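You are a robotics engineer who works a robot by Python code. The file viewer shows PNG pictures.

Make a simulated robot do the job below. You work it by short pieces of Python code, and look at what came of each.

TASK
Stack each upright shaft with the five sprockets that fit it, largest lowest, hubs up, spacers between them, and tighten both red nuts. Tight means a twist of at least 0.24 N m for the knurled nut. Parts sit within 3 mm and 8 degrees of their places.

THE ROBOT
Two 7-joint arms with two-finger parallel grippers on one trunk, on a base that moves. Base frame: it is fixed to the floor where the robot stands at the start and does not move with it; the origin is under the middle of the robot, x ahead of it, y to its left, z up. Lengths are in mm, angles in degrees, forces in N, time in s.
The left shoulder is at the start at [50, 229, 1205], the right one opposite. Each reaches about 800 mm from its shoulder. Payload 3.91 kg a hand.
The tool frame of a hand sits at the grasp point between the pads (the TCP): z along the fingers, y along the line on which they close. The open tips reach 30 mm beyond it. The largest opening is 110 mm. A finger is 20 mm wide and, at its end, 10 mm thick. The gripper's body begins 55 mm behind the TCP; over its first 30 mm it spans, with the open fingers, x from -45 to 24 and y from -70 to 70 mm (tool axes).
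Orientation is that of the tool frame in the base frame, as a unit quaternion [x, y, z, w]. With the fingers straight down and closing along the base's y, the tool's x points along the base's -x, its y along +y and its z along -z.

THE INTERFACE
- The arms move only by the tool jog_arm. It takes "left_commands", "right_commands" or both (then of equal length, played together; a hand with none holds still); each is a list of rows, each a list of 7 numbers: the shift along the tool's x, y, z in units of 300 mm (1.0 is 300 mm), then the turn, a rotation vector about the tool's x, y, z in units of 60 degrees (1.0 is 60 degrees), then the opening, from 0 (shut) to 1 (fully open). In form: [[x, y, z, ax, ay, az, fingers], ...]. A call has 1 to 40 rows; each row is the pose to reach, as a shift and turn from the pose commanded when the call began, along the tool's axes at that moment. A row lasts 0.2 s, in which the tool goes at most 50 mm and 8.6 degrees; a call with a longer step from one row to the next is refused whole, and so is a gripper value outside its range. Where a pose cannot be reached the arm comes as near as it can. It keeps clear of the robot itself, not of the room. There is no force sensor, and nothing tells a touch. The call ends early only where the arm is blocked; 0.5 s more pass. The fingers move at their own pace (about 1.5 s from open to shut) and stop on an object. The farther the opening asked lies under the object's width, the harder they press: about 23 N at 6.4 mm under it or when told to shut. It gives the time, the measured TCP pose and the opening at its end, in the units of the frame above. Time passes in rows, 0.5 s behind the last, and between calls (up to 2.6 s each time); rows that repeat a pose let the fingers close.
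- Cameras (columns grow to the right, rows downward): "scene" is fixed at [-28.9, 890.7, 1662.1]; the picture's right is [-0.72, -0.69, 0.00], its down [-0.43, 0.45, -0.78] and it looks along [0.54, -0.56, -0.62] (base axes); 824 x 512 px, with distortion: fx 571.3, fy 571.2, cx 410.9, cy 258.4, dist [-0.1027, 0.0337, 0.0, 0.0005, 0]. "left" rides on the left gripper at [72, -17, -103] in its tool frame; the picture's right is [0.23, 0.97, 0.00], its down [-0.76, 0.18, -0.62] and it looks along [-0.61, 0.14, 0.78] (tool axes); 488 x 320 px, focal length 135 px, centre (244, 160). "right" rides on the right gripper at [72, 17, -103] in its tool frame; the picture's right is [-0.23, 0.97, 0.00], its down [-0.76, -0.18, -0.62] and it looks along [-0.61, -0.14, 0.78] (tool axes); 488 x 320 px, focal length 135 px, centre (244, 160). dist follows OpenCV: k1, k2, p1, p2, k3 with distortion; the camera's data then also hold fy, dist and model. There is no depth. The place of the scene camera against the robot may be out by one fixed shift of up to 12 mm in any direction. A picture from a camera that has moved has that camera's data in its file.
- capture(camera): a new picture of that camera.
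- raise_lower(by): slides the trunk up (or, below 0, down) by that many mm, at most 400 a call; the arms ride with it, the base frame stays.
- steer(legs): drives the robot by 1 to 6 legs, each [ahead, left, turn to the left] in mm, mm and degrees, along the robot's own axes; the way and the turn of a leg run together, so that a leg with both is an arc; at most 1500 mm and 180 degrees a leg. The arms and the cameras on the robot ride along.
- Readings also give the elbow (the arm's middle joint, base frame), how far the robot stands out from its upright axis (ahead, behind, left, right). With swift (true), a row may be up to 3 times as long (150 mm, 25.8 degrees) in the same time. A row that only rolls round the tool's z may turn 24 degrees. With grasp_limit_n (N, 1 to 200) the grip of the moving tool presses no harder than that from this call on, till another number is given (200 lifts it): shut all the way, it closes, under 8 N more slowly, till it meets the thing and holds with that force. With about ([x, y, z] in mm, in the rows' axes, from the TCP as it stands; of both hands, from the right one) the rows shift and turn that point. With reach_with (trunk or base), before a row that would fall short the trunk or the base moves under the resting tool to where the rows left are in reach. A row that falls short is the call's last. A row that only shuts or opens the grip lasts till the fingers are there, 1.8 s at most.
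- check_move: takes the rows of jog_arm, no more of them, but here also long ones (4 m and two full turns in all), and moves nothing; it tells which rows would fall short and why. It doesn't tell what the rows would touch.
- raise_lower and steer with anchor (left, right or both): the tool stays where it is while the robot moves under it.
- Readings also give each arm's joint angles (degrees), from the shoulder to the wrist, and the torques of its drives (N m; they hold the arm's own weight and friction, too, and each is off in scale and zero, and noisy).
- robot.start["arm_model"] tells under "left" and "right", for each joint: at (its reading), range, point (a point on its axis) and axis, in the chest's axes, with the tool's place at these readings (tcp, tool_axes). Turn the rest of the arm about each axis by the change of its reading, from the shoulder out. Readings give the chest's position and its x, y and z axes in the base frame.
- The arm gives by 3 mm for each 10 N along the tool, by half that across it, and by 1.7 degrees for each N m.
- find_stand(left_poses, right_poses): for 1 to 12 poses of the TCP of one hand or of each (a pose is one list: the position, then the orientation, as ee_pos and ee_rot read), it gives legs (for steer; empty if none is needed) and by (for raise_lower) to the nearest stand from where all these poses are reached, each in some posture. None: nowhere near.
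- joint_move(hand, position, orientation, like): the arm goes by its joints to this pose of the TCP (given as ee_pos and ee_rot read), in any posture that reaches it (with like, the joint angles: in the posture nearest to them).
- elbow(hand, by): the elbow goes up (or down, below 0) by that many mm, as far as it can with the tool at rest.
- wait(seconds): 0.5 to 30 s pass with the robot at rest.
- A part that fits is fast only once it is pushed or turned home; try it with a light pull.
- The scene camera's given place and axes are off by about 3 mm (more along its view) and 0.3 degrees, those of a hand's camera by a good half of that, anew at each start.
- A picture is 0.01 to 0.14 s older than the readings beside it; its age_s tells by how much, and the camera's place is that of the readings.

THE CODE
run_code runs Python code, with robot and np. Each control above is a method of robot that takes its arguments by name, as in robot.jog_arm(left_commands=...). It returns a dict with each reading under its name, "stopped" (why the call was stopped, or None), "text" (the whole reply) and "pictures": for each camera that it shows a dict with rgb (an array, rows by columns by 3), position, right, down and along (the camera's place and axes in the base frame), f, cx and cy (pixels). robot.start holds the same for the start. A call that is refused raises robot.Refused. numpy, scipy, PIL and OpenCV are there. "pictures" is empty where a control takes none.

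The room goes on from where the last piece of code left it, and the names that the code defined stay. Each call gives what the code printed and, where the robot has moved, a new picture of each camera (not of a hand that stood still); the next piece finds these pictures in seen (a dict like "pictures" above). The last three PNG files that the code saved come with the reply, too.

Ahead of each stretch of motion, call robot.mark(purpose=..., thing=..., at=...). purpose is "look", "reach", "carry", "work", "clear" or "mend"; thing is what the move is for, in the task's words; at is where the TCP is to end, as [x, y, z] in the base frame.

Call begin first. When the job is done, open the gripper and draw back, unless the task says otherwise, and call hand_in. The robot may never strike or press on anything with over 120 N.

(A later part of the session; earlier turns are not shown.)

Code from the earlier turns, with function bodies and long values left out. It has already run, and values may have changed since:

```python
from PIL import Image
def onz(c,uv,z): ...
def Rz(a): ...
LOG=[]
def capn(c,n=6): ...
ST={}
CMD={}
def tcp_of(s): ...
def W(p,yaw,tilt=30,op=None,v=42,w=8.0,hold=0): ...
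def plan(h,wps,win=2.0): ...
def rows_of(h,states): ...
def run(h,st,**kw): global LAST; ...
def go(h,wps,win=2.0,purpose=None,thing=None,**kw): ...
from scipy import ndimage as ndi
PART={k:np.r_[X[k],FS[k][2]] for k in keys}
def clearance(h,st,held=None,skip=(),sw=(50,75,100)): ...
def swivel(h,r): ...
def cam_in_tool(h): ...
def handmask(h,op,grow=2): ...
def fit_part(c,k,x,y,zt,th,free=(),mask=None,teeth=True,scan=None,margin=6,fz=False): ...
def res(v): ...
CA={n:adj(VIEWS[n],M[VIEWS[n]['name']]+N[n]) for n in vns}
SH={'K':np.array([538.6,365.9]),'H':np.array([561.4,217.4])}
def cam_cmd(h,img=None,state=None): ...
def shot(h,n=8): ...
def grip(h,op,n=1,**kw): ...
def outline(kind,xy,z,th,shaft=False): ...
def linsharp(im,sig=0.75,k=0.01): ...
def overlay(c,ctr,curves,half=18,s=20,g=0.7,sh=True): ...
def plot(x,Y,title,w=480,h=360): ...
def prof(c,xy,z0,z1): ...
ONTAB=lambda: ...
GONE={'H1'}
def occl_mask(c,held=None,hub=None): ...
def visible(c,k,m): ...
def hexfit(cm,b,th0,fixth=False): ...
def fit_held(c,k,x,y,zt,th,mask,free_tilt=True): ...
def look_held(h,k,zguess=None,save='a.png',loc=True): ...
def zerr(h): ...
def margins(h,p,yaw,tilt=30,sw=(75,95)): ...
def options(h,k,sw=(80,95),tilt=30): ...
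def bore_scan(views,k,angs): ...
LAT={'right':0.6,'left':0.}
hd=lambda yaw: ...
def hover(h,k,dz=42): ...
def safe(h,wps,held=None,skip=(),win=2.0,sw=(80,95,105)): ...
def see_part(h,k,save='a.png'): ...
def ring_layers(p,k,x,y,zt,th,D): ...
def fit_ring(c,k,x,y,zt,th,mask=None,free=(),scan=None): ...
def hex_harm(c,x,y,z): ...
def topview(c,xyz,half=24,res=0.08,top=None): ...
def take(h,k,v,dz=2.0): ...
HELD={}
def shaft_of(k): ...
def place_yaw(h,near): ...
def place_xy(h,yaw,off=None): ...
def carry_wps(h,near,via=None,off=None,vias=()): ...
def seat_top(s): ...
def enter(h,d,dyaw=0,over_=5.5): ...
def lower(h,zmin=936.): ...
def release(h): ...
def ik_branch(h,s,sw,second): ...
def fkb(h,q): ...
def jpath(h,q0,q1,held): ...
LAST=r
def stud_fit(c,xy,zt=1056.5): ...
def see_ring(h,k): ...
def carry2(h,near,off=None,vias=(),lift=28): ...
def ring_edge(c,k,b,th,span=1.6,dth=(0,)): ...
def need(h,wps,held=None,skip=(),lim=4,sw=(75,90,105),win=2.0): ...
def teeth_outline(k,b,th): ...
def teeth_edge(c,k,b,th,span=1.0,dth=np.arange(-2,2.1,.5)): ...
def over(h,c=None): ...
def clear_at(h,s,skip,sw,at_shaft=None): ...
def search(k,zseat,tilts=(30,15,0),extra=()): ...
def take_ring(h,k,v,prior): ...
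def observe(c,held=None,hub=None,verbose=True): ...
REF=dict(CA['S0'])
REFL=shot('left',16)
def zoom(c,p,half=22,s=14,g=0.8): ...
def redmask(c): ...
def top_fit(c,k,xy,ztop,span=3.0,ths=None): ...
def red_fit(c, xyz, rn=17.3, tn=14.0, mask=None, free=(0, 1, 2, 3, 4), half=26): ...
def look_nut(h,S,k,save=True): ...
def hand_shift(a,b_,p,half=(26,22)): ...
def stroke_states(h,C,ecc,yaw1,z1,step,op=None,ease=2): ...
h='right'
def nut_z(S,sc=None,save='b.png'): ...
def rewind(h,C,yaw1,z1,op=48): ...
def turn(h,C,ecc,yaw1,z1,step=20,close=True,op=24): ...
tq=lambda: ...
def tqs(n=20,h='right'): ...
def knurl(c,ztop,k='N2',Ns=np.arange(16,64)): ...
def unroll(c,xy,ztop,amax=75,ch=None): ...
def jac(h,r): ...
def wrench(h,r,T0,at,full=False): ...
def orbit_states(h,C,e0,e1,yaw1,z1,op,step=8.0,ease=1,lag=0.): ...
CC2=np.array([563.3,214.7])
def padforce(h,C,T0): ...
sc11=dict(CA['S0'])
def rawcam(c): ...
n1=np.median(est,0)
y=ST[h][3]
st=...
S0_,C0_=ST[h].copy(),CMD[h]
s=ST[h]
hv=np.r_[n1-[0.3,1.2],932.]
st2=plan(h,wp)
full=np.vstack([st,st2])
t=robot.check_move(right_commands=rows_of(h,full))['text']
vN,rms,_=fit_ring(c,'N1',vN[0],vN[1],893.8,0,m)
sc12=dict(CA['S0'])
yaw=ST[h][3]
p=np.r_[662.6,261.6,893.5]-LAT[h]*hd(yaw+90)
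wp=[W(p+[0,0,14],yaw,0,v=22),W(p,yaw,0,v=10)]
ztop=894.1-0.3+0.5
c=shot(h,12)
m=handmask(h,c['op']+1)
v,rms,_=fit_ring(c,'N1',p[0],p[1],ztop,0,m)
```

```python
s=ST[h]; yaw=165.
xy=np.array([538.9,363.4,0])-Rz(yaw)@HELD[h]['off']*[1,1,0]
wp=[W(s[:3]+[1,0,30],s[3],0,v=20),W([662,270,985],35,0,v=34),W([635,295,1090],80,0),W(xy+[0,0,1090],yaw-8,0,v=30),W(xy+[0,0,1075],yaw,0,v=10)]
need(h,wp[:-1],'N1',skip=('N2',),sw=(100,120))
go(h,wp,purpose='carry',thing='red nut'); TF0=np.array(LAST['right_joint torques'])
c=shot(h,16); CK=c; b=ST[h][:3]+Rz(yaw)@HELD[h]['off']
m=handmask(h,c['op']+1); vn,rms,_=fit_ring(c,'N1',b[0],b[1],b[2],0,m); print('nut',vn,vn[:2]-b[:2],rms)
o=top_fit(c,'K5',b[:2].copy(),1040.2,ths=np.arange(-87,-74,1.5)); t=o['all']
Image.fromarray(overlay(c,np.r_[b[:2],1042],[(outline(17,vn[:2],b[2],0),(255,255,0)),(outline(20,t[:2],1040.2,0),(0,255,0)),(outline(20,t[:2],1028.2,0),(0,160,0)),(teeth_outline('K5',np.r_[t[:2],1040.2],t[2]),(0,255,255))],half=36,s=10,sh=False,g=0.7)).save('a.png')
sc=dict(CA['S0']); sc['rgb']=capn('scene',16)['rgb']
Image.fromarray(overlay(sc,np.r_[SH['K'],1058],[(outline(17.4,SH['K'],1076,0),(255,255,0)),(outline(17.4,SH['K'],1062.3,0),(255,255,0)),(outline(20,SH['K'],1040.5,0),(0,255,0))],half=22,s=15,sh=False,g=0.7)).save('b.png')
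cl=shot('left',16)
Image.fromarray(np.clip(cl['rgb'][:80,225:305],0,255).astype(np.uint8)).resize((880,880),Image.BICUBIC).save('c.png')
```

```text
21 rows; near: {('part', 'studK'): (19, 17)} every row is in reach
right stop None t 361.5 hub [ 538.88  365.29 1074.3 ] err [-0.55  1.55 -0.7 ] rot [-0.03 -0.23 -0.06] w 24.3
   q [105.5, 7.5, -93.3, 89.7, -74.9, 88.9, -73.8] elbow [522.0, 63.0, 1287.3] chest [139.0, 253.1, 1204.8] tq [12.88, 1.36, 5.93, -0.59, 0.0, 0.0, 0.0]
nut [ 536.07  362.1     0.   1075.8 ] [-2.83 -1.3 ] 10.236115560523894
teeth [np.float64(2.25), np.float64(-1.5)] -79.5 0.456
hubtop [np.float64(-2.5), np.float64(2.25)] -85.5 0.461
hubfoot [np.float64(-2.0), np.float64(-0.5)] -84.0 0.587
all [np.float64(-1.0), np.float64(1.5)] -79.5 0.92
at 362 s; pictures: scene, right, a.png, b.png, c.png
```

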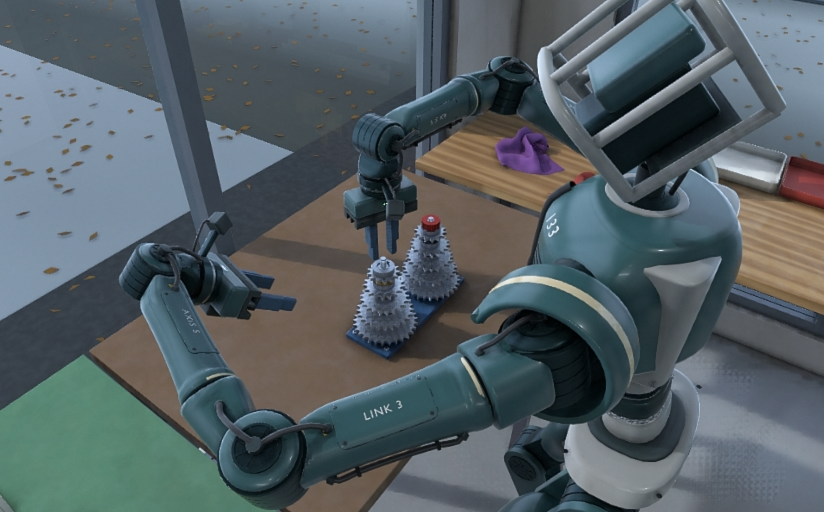

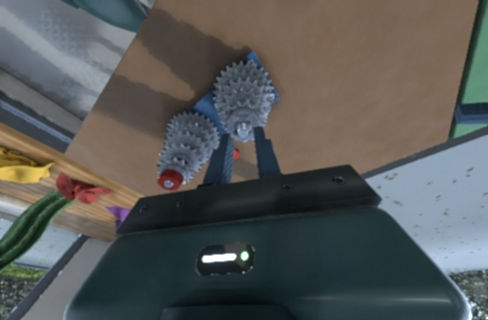

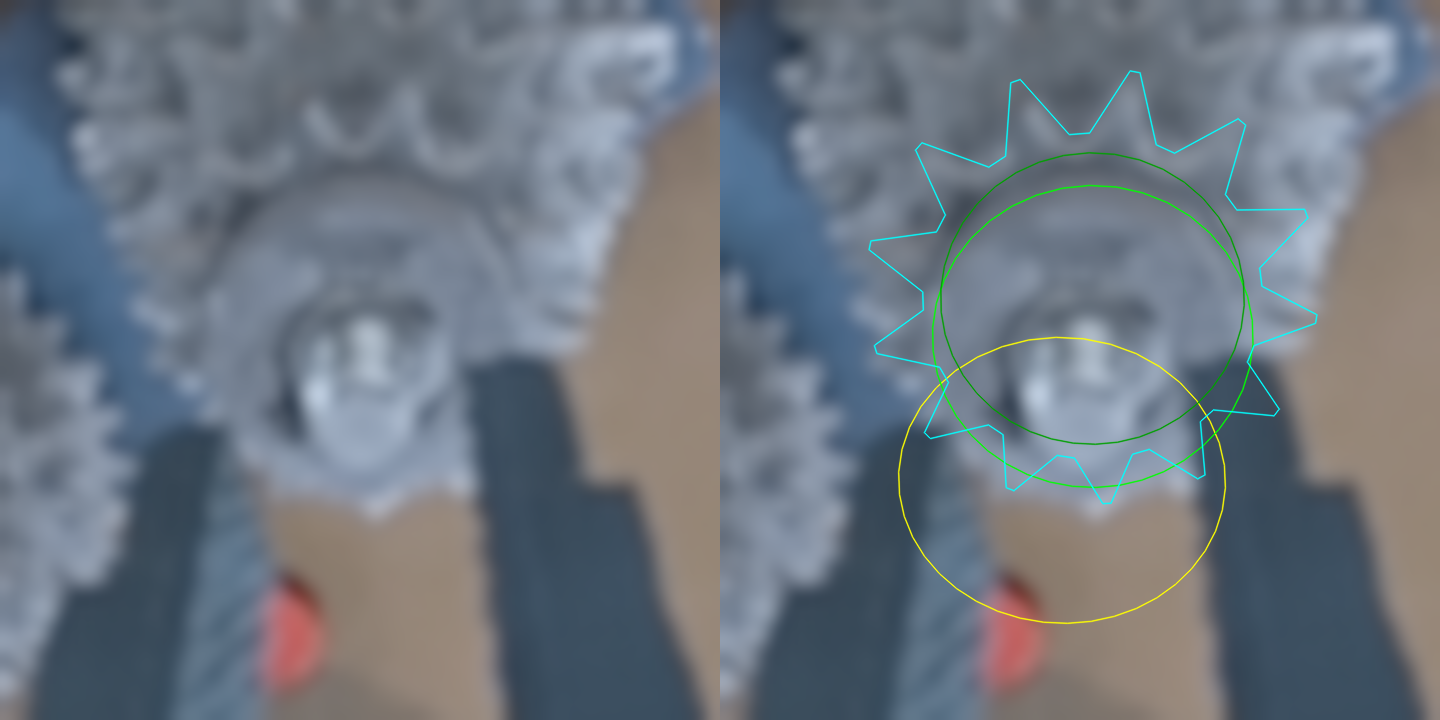

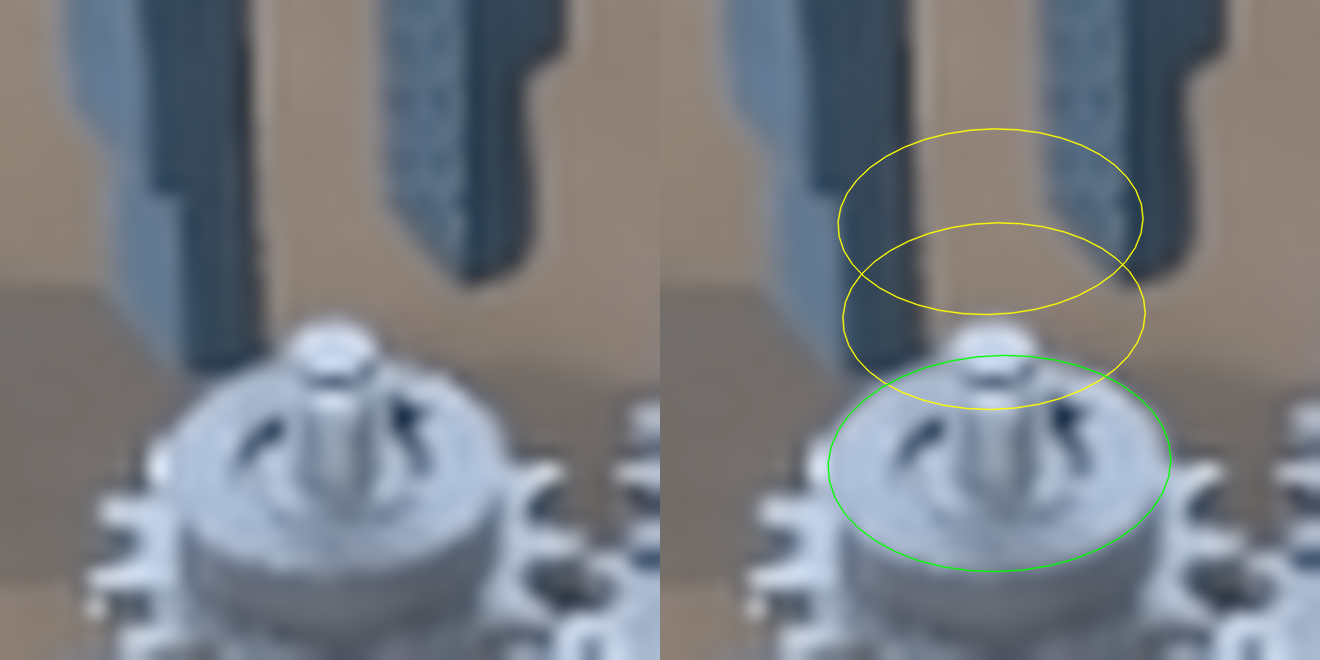

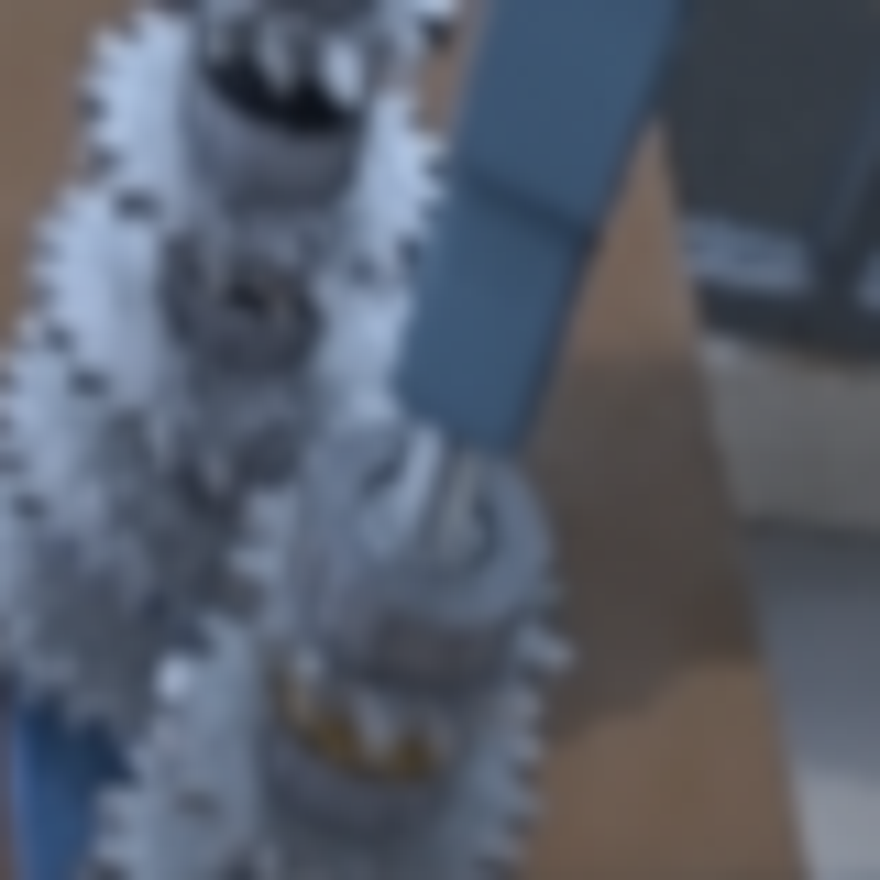

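```python
HELD.pop(h,None); GONE.discard('N1')
cl=shot('left',24); cc=rawcam(cl)
im=cl['rgb'].astype(float); red=(im[...,0]>1.5*im[...,1])&(im[...,0]>1.5*im[...,2]); lab,n=ndi.label(red)
for i in range(1,n+1):
    if (lab==i).sum()>15:
        cy,cx=ndi.center_of_mass(lab==i); print('left blob',cx,cy,(lab==i).sum(),onz(cc,[cx+.5,cy+.5],890))
Image.fromarray(np.hstack([np.array(Image.fromarray(np.clip(c_['rgb'][20:110,160:250],0,255).astype(np.uint8)).resize((720,720),Image.BICUBIC)) for c_ in (REFL,cl)])).save('a.png')
Image.fromarray(np.hstack([zoom(c_,np.r_[600,300,930],50,7,0.7) for c_ in (REF,sc)])).save('b.png')
print(LAST['text'])
```

```text
left blob 206.70658682634732 63.83233532934132 167 [658.84 267.15 890.  ]
clock: 361.5
left_ee_pos: [572.9, 576.3, 1095.4]
left_ee_rot: [-0.609, 0.662, -0.295, -0.323]
left_gripper_width: 56.1
left_joint angles: [72.6, 55.5, -61.6, 79.2, -50.8, 92.9, -77.3]
left_joint torques: [12.41, 2.5, 6.15, 1.26, 0.65, -0.17, -0.01]
left_elbow: [291.6, 760.7, 1157.5]
right_ee_pos: [538.8, 365.3, 1095.3]
right_ee_rot: [0.131, 0.991, 0.0, 0.002]
right_gripper_width: 24.3
right_joint angles: [105.5, 7.5, -93.3, 89.7, -74.9, 88.9, -73.8]
right_joint torques: [12.88, 1.36, 5.93, -0.59, 0.0, 0.0, 0.0]
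right_elbow: [522.0, 63.0, 1287.3]
right joints allow a turn about the tool's z of: [280.0, -100.0]
trunk travel left (down, up): [-425.0, 78.0]
robot x, y, heading: [135.9, 252.9, 9.4]
stands out: [568.0, 295.0, 542.0, 301.0]
chest position: [139.0, 253.1, 1204.8]
chest axes: [[0.9865, 0.1639, 0.0], [-0.1639, 0.9865, 0.0], [0.0, 0.0, 1.0]]
at 362 s; pictures: a.png, b.png
```

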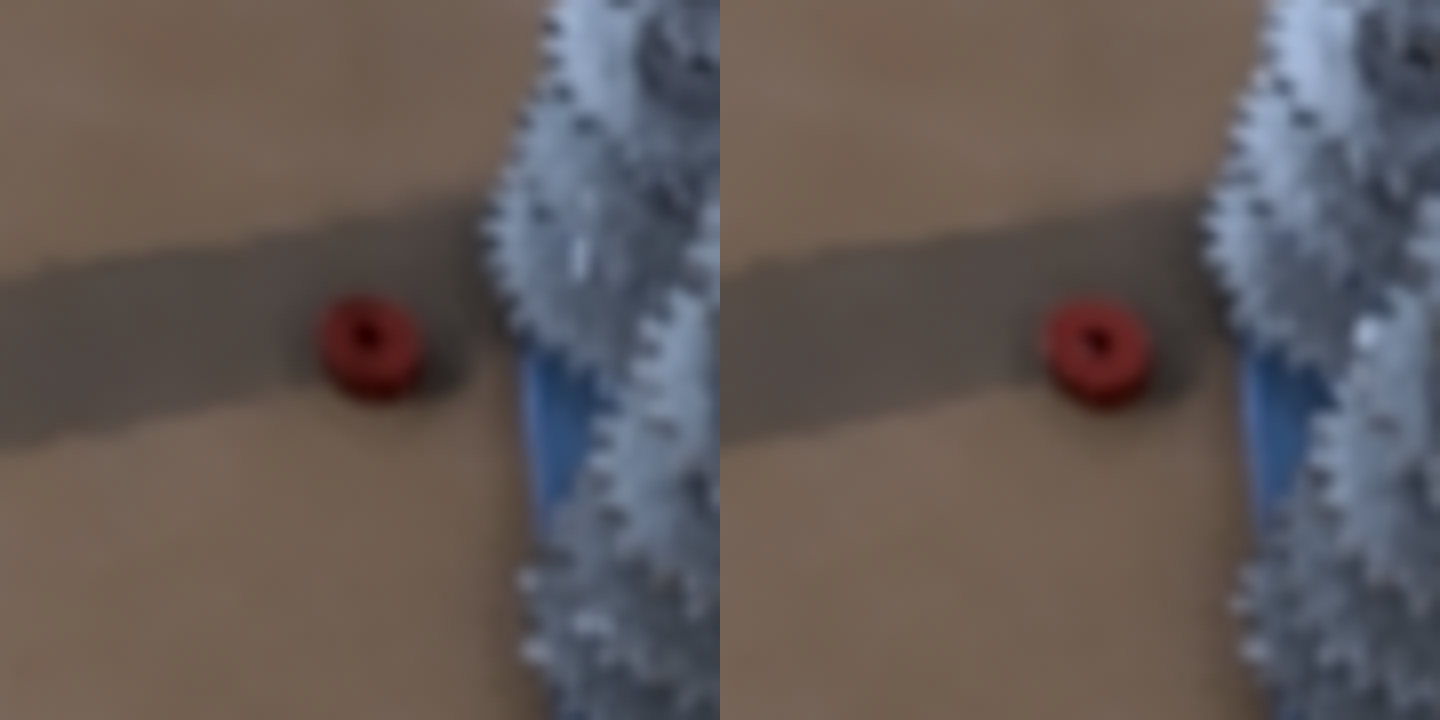

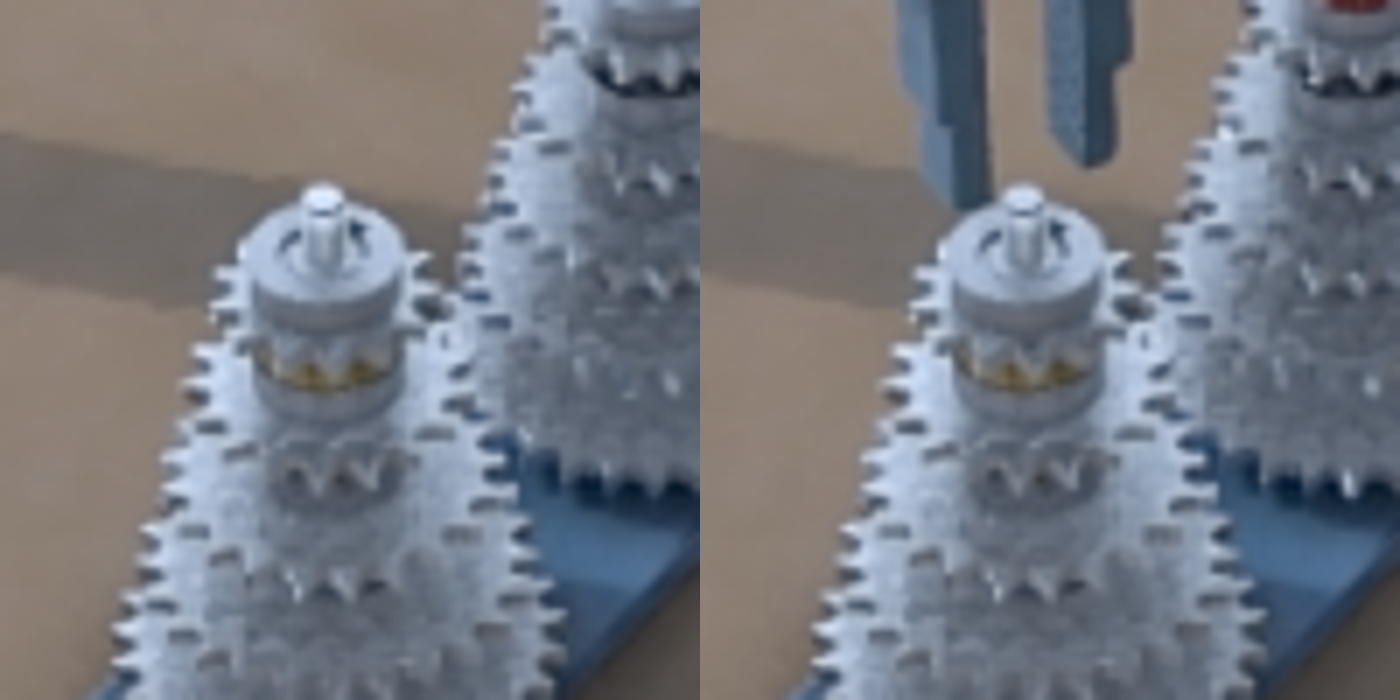

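```python
v,rms,_=fit_ring(cc,'N1',661,266,894.1,0,None); v,rms,_=fit_ring(cc,'N1',v[0],v[1],894.1,0,None); print(v,rms,'shift',v[:2]-[662.28,265.56])
d=v[:2]-[662.28,265.56]; n1c=np.array([662.6,261.6])+d; PART['N1'][:2]=n1+d
p=np.r_[PART['N1'][:2],892.]
print([(y,round(clear_at(h,np.r_[p,y,0,50],('N1','N2'),(105,120)))) for y in list(range(15,40,5))+list(range(162,184,2))])
hv=np.r_[n1c,932.]
wp=[W(ST[h][:3]+[6,-5,14],166,0,op=40,v=16),W([645,278,1088],170,0,op=54),W(hv+[4,0,90],171,0,op=54,v=34),W(hv,171,0,op=54,v=26)]
need(h,wp,skip=('N1','N2'),sw=(100,120))
```

```text
[658.86 267.3    0.   894.1 ] 1.230660847308217 shift [-3.42  1.74]
[(15, 13), (20, 14), (25, 14), (30, 14), (35, 13), (162, 6), (164, 8), (166, 11), (168, 13), (170, 15), (172, 17), (174, 19), (176, 17), (178, 15), (180, 12), (182, 10)]
12 rows; near: {('fing', 'H1'): (22, 11)} every row is in reach
at 362 s; pictures: scene
```

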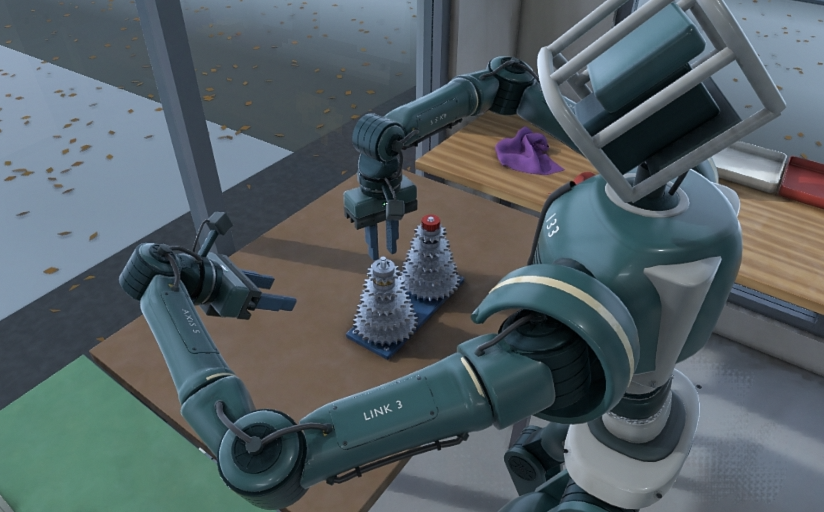

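```python
wp=[W(ST[h][:3]+[6,-5,14],166,0,op=40,v=16),W([645,278,1088],172,0,op=54),W(hv+[4,0,90],174,0,op=54,v=34),W(hv,174,0,op=54,v=26)]
need(h,wp,skip=('N1','N2'),sw=(100,120))
go(h,wp,purpose='mend',thing='red nut')
c=shot(h,12); m=handmask(h,c['op']); vN,rms,_=fit_ring(c,'N1',hv[0],hv[1],893.8,0,m); vN,rms,_=fit_ring(c,'N1',vN[0],vN[1],893.8,0,m); print(vN,rms,vN[:2]-hv[:2])
print(fit_ring(c,'N1',vN[0],vN[1],893.8,0,m,free=('rn','rnb','tn'))[:2])
Image.fromarray(overlay(c,[vN[0],vN[1],893.8],[(outline(17,vN[:2],893.8,0),(255,255,0)),(outline(6.1,vN[:2],893.8,0),(0,255,0))],half=24,s=12,sh=False,g=0.7)).save('a.png')
sc=dict(CA['S0']); sc['rgb']=capn('scene',8)['rgb']; Image.fromarray(zoom(sc,np.r_[600,280,1040],60,8,0.7)).save('b.png')
```

```text
12 rows; near: {('fing', 'H1'): (24, 11)} every row is in reach
right stop None t 364.4 hub [658.15 264.02 931.8 ] err [-0.98  0.76 -0.2 ] rot [-0.22  0.13  0.16] w 54.1
   q [89.8, 20.1, -101.4, 79.9, -88.1, 78.8, -105.1] elbow [536.1, -2.9, 1199.2] chest [139.3, 252.6, 1206.3] tq [14.92, 0.28, 5.81, 0.7, -0.02, 0.01, 0.05]
[658.98 263.45  -0.   893.8 ] 3.267287565984195 [-0.2   0.11]
(array([659.27, 263.42,  -0.  , 893.8 ,  17.38,   6.45,   9.36]), 2.6101991771817556)
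at 364 s; pictures: scene, right, a.png, b.png
```

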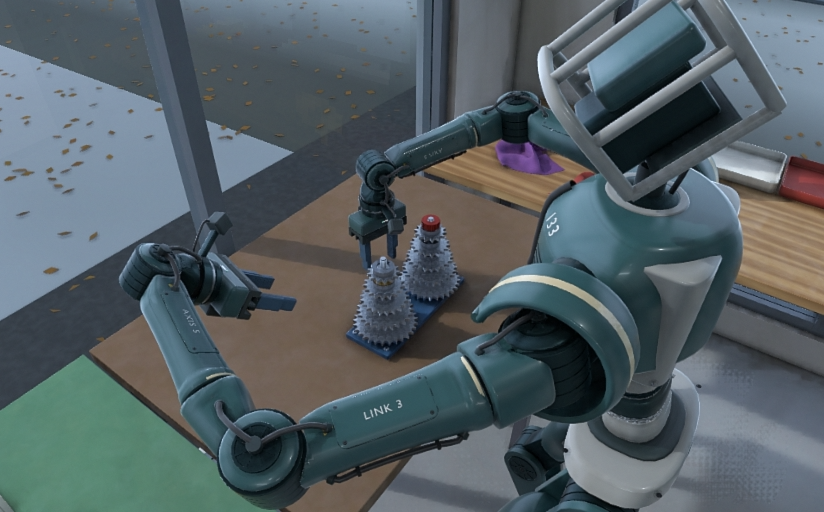

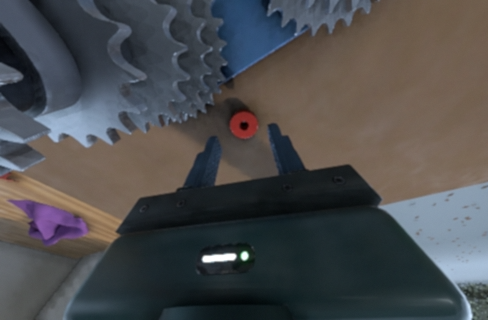

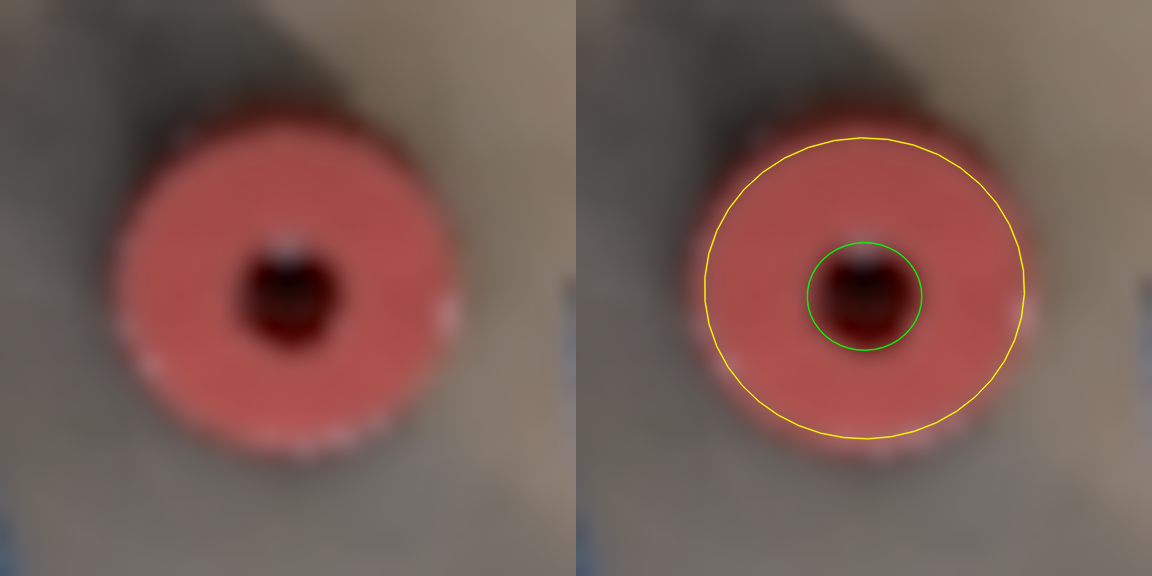

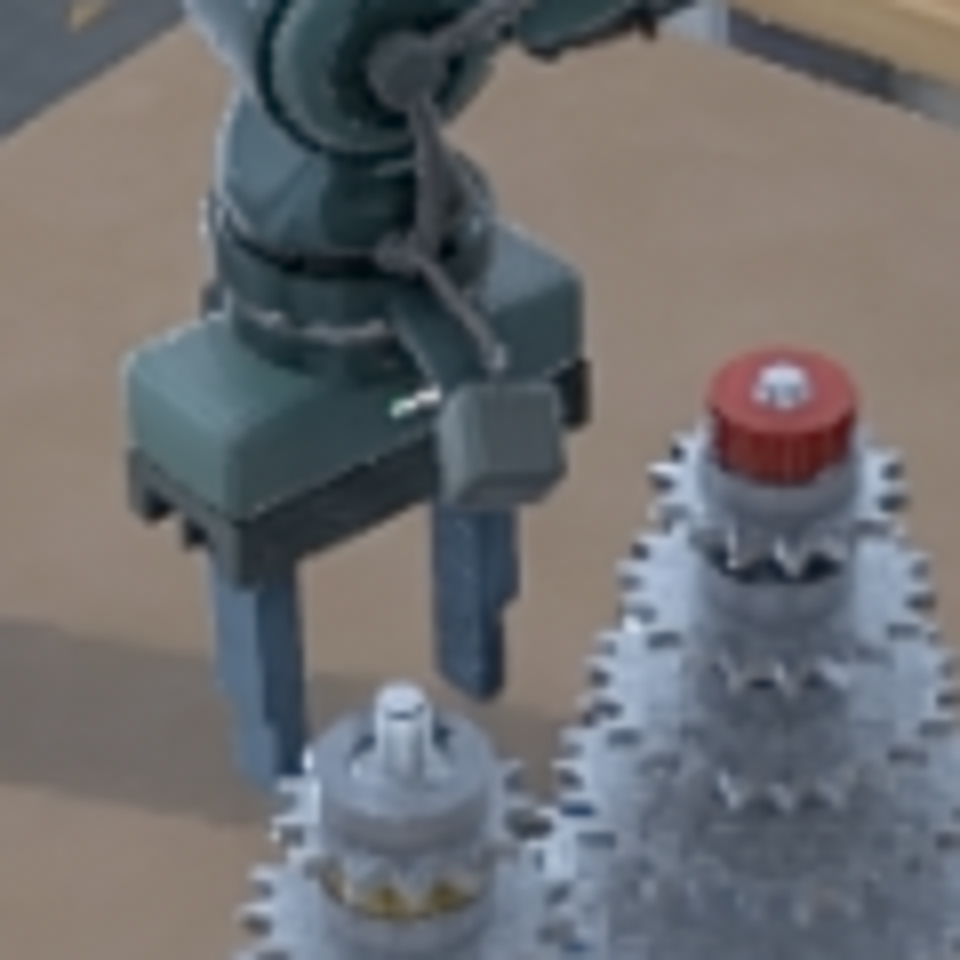

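```python
yaw=ST[h][3]; p=np.r_[659.2,263.45,892.3]-LAT[h]*hd(yaw+90)
wp=[W(p+[0,0,14],yaw,0,v=22),W(p,yaw,0,v=10)]; need(h,wp,skip=('N1','N2'),sw=(95,110),win=1.5)
go(h,wp,win=1.5,purpose='mend',thing='red nut')
grip(h,0,n=2); GONE.add('N1')
go(h,[W(p+[0,0,25],yaw,0,v=12)],win=1.5,purpose='carry',thing='red nut')
c=shot(h,12); m=handmask(h,c['op']+1); s=ST[h]; v,rms,_=fit_ring(c,'N1',s[0],s[1],s[2]+1.7,0,m); print('in hand',v,rms,Rz(-yaw)[:2,:2]@(v[:2]-s[:2]))
HELD[h]=dict(k='N1',off=Rz(-yaw)@np.r_[v[:2]-s[:2],1.7],ang=0.); print(HELD)
Image.fromarray(overlay(c,[v[0],v[1],v[3]],[(outline(17,v[:2],v[3],0),(255,255,0)),(outline(6.1,v[:2],v[3],0),(0,255,0))],half=24,s=12,sh=False,g=0.7)).save('a.png')
```

```text
5 rows; near: {('fing', 'H1'): (19, 3), ('body', 'H3'): (20, 4), ('body', 'H4'): (20, 4)} every row is in reach
right stop None t 365.8 hub [657.86 264.06 892.2 ] err [-1.36  0.05 -0.1 ] rot [-0.11  0.12  0.16] w 54.1
   q [86.0, 19.1, -103.0, 77.7, -90.7, 75.4, -105.6] elbow [534.5, 2.9, 1180.8] chest [139.3, 252.6, 1206.3] tq [14.39, -0.67, 5.65, 0.74, -0.01, 0.02, 0.02]
right stop None t 366.7 hub [657.86 264.06 892.1 ] err [-1.36  0.05 -0.2 ] rot [-0.11  0.12  0.16] w 34.5
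   q [86.0, 19.1, -103.0, 77.7, -90.7, 75.3, -105.6] elbow [534.5, 2.9, 1180.8] chest [139.3, 252.6, 1206.3] tq [14.7, -0.15, 5.82, 0.84, 0.07, 0.08, 0.0]
right stop None t 368.0 hub [658.1  262.76 917.  ] err [-1.16 -1.25 -0.3 ] rot [-0.11  0.01  0.04] w 9.9
   q [88.3, 19.9, -101.8, 79.2, -89.3, 77.7, -105.3] elbow [535.6, -2.3, 1195.7] chest [139.3, 252.6, 1206.3] tq [14.34, -0.88, 5.89, 0.46, 0.04, 0.07, -0.01]
in hand [658.71 261.21  -0.   919.  ] 4.247535667720733 [0.25 2.88]
{'right': {'k': 'N1', 'off': array([0.25, 2.88, 1.7 ]), 'ang': 0.0}}
at 368 s; pictures: scene, right, a.png
```

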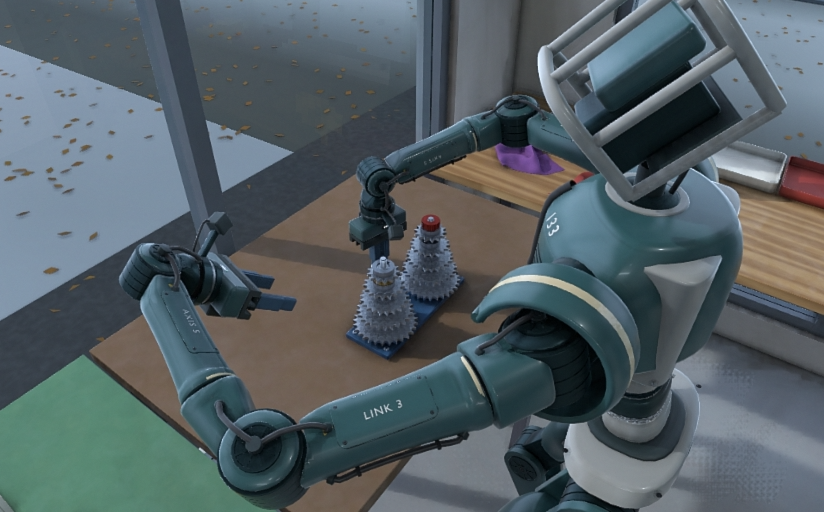

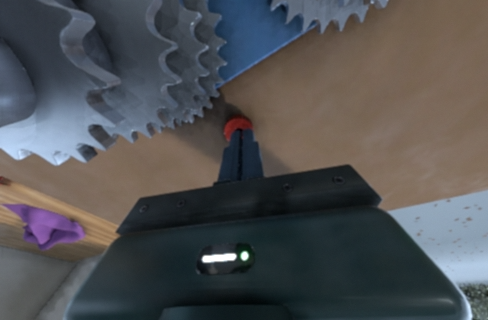

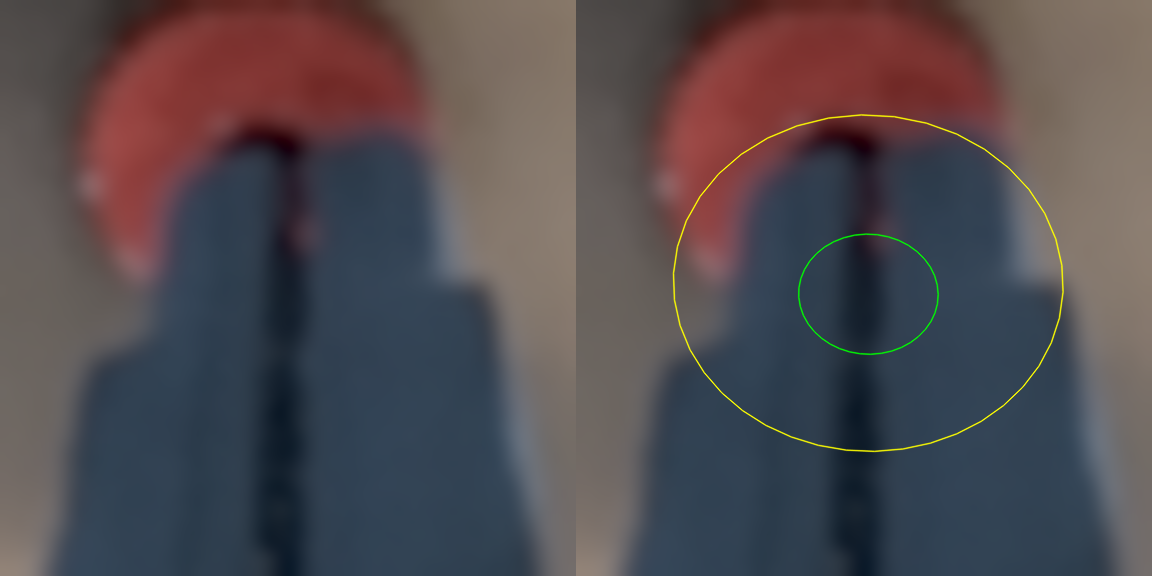

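```python
HELD.pop(h,None); GONE.discard('N1')
cl2=shot('left',24); cc=rawcam(cl2); v,rms,_=fit_ring(cc,'N1',659,267,894.1,0,None); v,rms,_=fit_ring(cc,'N1',v[0],v[1],894.1,0,None); print(v,rms,'shift',v[:2]-[658.86,267.3])
Image.fromarray(np.hstack([np.array(Image.fromarray((255*(np.clip(c_['rgb'][10:90,170:250],0,255)/255)**0.7).astype(np.uint8)).resize((720,720),Image.BICUBIC)) for c_ in (cl,cl2)])).save('a.png')
c=shot(h,16); Image.fromarray((255*(np.clip(c['rgb'][100:200,195:295],0,255)/255)**0.6).astype(np.uint8)).resize((900,900),Image.BICUBIC).save('b.png')
print(LAST['text'][:700])
for hh,s,r in LOG:
    if hh=='right' and s[5]<=30 and s[2]<902: print(r['clock'],s.round(1),r['right_gripper_width'])
```

```text
[658.89 260.48  -0.   894.1 ] 2.43751745759496 shift [ 0.03 -6.82]
clock: 368.0
left_ee_pos: [572.9, 576.3, 1095.4]
left_ee_rot: [-0.609, 0.662, -0.295, -0.323]
left_gripper_width: 56.1
left_joint angles: [72.4, 55.6, -61.6, 79.2, -50.9, 92.8, -77.4]
left_joint torques: [12.44, 2.43, 6.18, 1.26, 0.65, -0.17, -0.01]
left_elbow: [292.8, 758.9, 1160.4]
right_ee_pos: [658.1, 262.8, 938.0]
right_ee_rot: [0.052, 0.999, -0.001, 0.0]
right_gripper_width: 9.9
right_joint angles: [88.3, 19.9, -101.8, 79.2, -89.3, 77.7, -105.3]
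right_joint torques: [14.34, -0.88, 5.89, 0.46, 0.04, 0.07, -0.01]
right_elbow: [535.6, -2.3, 1195.7]
right joints allow a turn about the tool's z of: [280.0, -60.0]
trunk travel left (down, up): [-425.0, 78.0]
robot x, y, heading: [135.9, 252.
11.2 [771.5 252.3 901.   31.   30.   30. ] 40.0
39.3 [547.6  76.5 893.9  88.   30.   26. ] 35.1
86.8 [821.6  82.2 900.1  78.   30.   30. ] 39.5
99.0 [794.3 -81.4 893.9  62.   30.   26. ] 34.8
124.4 [442.6  90.  893.9 132.   30.   26. ] 34.9
134.4 [646.2  98.1 900.1 108.   30.   30. ] 39.2
176.0 [518.9 -49.3 900.1 160.   30.   30. ] 39.5
224.7 [884.  -43.9 893.9 -48.   30.   26. ] 35.2
239.5 [684.8  -8.1 900.1 112.   30.   30. ] 39.8
252.3 [424.2 204.1 893.7 -25.   15.   26. ] 34.9
276.3 [700.4 -87.7 893.1 170.    0.   24. ] 34.6
356.6 [662.9 261.1 893.5  25.    0.   24. ] 34.6
366.7 [659.3 264.  892.3 174.    0.    0. ] 34.5
at 368 s; pictures: a.png, b.png
```

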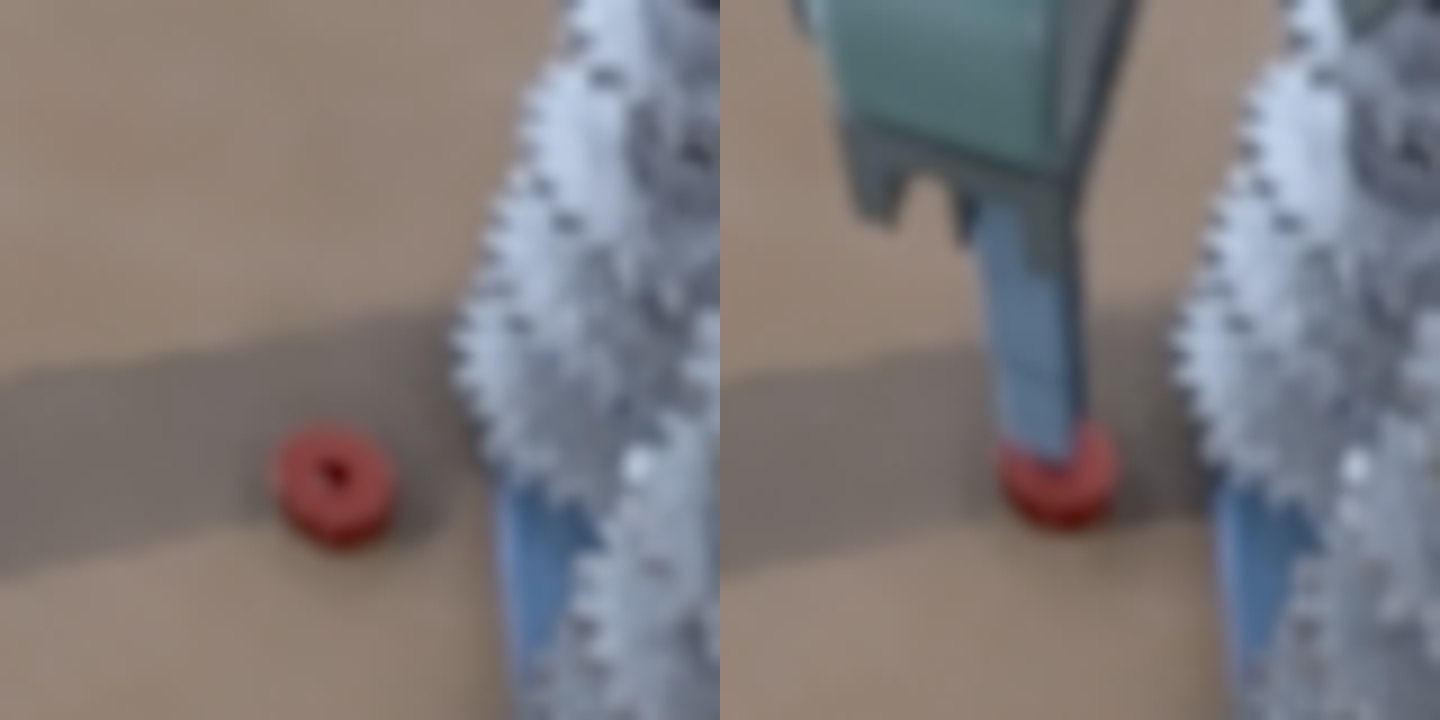

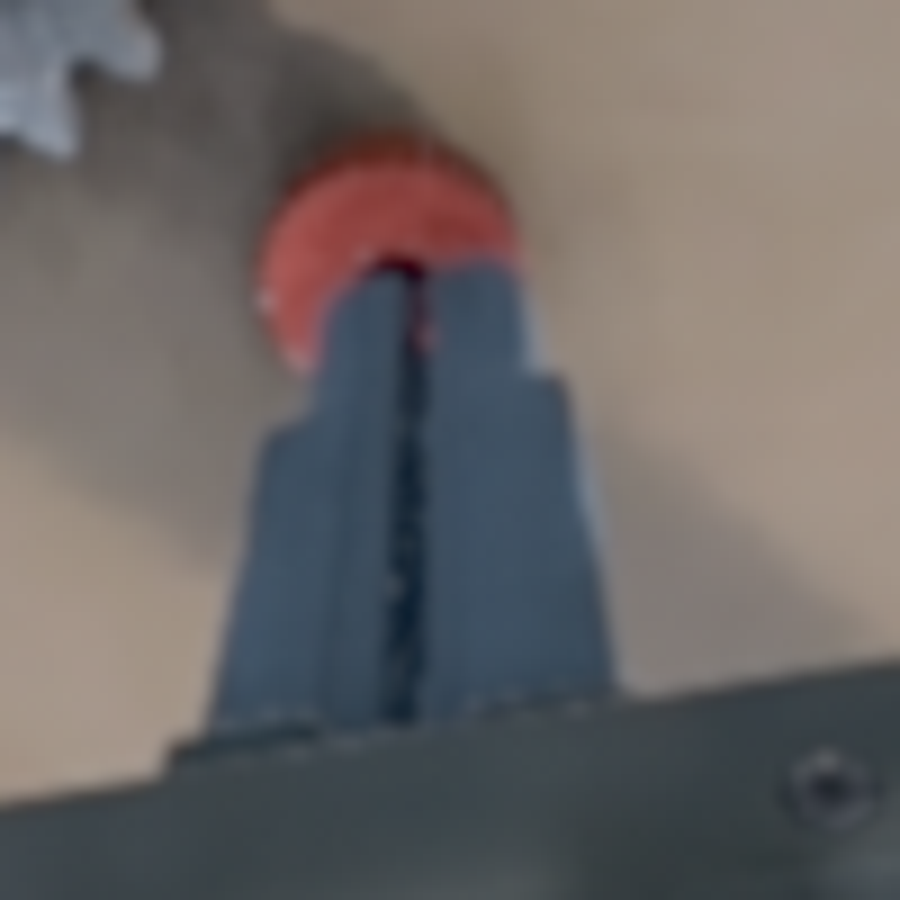

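```python
robot.mark(purpose='mend',thing='red nut',at=[float(x) for x in CMD[h][0].round(1)])
grip(h,54)
c=shot(h,16); m=handmask(h,c['op']); s=ST[h]; vN,rms,_=fit_ring(c,'N1',s[0],s[1]-4,893.8,0,m); vN,rms,_=fit_ring(c,'N1',vN[0],vN[1],893.8,0,m); print(vN,rms,vN[:2]-s[:2])
print(fit_ring(c,'N1',vN[0],vN[1],893.8,0,m,free=('rn','rnb','tn'))[:2])
Image.fromarray(overlay(c,[vN[0],vN[1],893.8],[(outline(17,vN[:2],893.8,0),(255,255,0)),(outline(6.1,vN[:2],893.8,0),(0,255,0))],half=24,s=14,sh=False,g=0.7)).save('a.png')
```

```text
right stop None t 369.0 hub [658.   262.86 916.8 ] err [-1.26 -1.15 -0.5 ] rot [-0.11  0.01  0.04] w 54.1
   q [88.3, 19.9, -101.8, 79.2, -89.3, 77.7, -105.3] elbow [535.6, -2.3, 1195.7] chest [139.3, 252.6, 1206.3] tq [14.7, -0.3, 5.89, 0.57, 0.05, 0.09, 0.0]
[659.41 257.78   0.01 893.8 ] 3.591983072271123 [ 0.15 -6.27]
(array([659.51, 257.74,  -0.  , 893.8 ,  17.25,   6.3 ,   9.81]), 3.326485971515386)
at 369 s; pictures: scene, right, a.png
```

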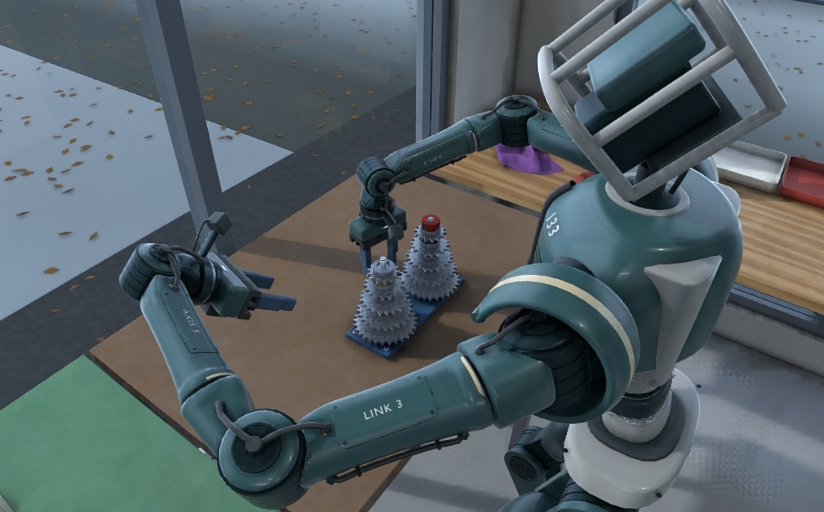

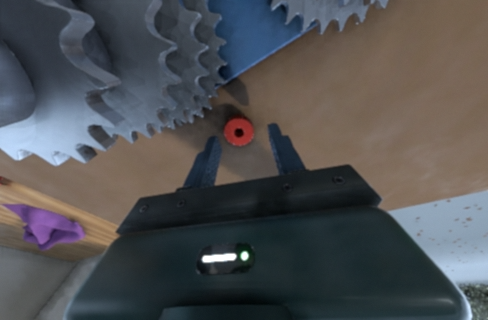

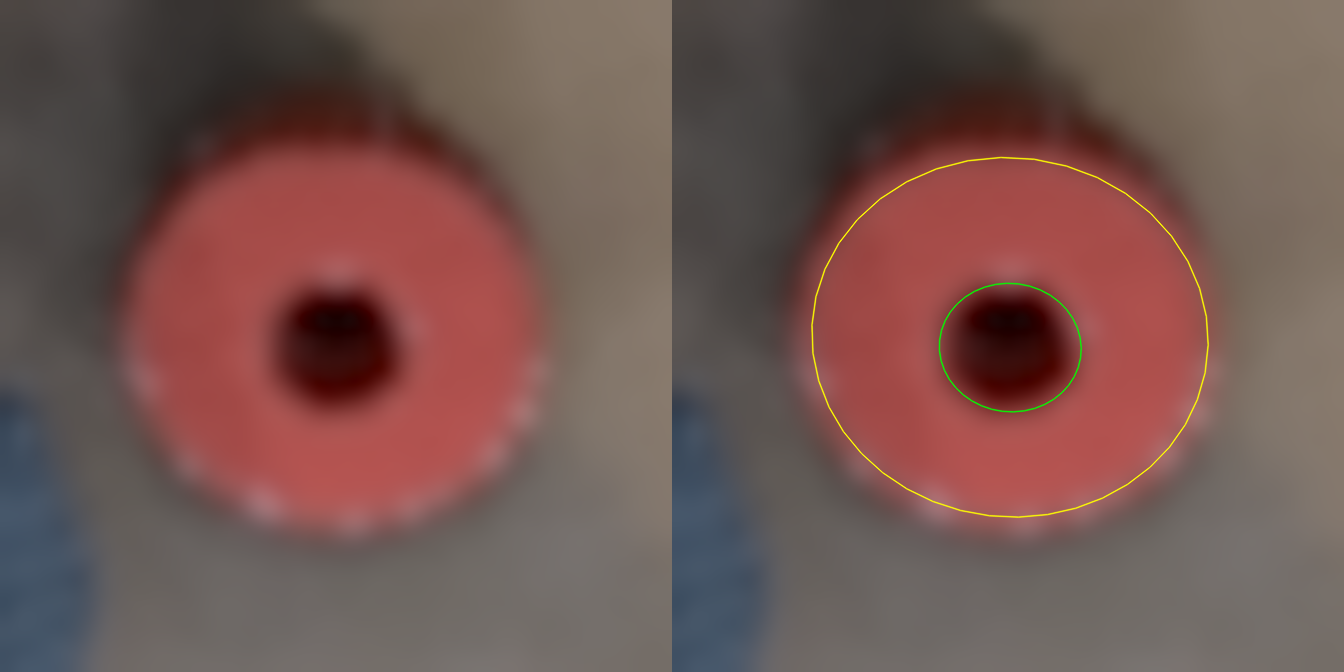

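```python
PART['N1'][:2]=[658.6,258.2]; p=np.r_[PART['N1'][:2],892.]
print([(y,round(clear_at(h,np.r_[p,y,0,50],('N1','N2'),(95,110)))) for y in range(164,184,2)])
yaw=172.; p=np.r_[659.4,257.8,892.3]-LAT[h]*hd(yaw+90)
wp=[W(p+[0,0,14],yaw,0,v=8),W(p,yaw,0,v=8)]; need(h,wp,skip=('N1','N2'),sw=(95,110),win=1.5)
go(h,wp,win=1.5,purpose='mend',thing='red nut'); cO=shot(h,12)
grip(h,24); cG=shot(h,12); TG=np.array(LAST['right_joint torques'])
go(h,[W(p+[0,0,5],yaw,0,v=2)],win=1.0); cL=shot(h,12)
print(wrench(h,LAST,TG,p))
def raw(c,x0=205,y0=105,n=80,s=6,g=0.6): return np.array(Image.fromarray((255*(np.clip(c['rgb'][y0:y0+n,x0:x0+n],0,255)/255)**g).astype(np.uint8)).resize((n*s,n*s),Image.BICUBIC))
Image.fromarray(np.hstack([raw(c_) for c_ in (cO,cG,cL)])).save('a.png')
cl3=shot('left',16); Image.fromarray(raw(cl3,175,25,64,12)).save('b.png')
```

```text
[(164, 10), (166, 12), (168, 14), (170, 16), (172, 18), (174, 15), (176, 12), (178, 10), (180, 9), (182, 8)]
5 rows; near: {('fing', 'H1'): (18, 4), ('body', 'H3'): (19, 4), ('body', 'H5'): (24, 2), ('body', 'H4'): (18, 4)} every row is in reach
right stop None t 370.4 hub [658.7  258.76 892.3 ] err [-0.78  0.41  0.  ] rot [-0.11  0.01  0.2 ] w 54.1
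   q [85.9, 20.1, -102.9, 78.5, -91.0, 75.3, -103.8] elbow [533.0, -4.7, 1182.2] chest [139.3, 252.6, 1206.3] tq [14.32, -0.69, 5.7, 0.58, -0.03, 0.02, -0.03]
right stop None t 371.1 hub [658.7  258.76 892.1 ] err [-0.78  0.41 -0.2 ] rot [-0.11  0.01  0.2 ] w 34.6
   q [85.9, 20.1, -102.9, 78.5, -91.0, 75.3, -103.8] elbow [533.0, -4.7, 1182.2] chest [139.3, 252.6, 1206.3] tq [14.8, -0.33, 5.82, 0.77, 0.06, 0.09, -0.01]
right stop None t 372.3 hub [657.9  257.76 896.6 ] err [-1.58 -0.59 -0.7 ] rot [-0.11  0.01  0.2 ] w 34.6
   q [87.8, 20.2, -104.4, 79.1, -89.1, 74.9, -103.7] elbow [534.6, -6.0, 1184.9] chest [139.7, 253.7, 1203.6] tq [15.07, 0.06, 6.02, 0.66, 0.11, 0.16, 0.01]
(array([-0.22, -0.32,  0.91, -0.02]), array([ 0.2, -0.8, -0.2,  0.5, -0.5,  0.2,  0.1]))
at 372 s; pictures: scene, right, a.png, b.png
```

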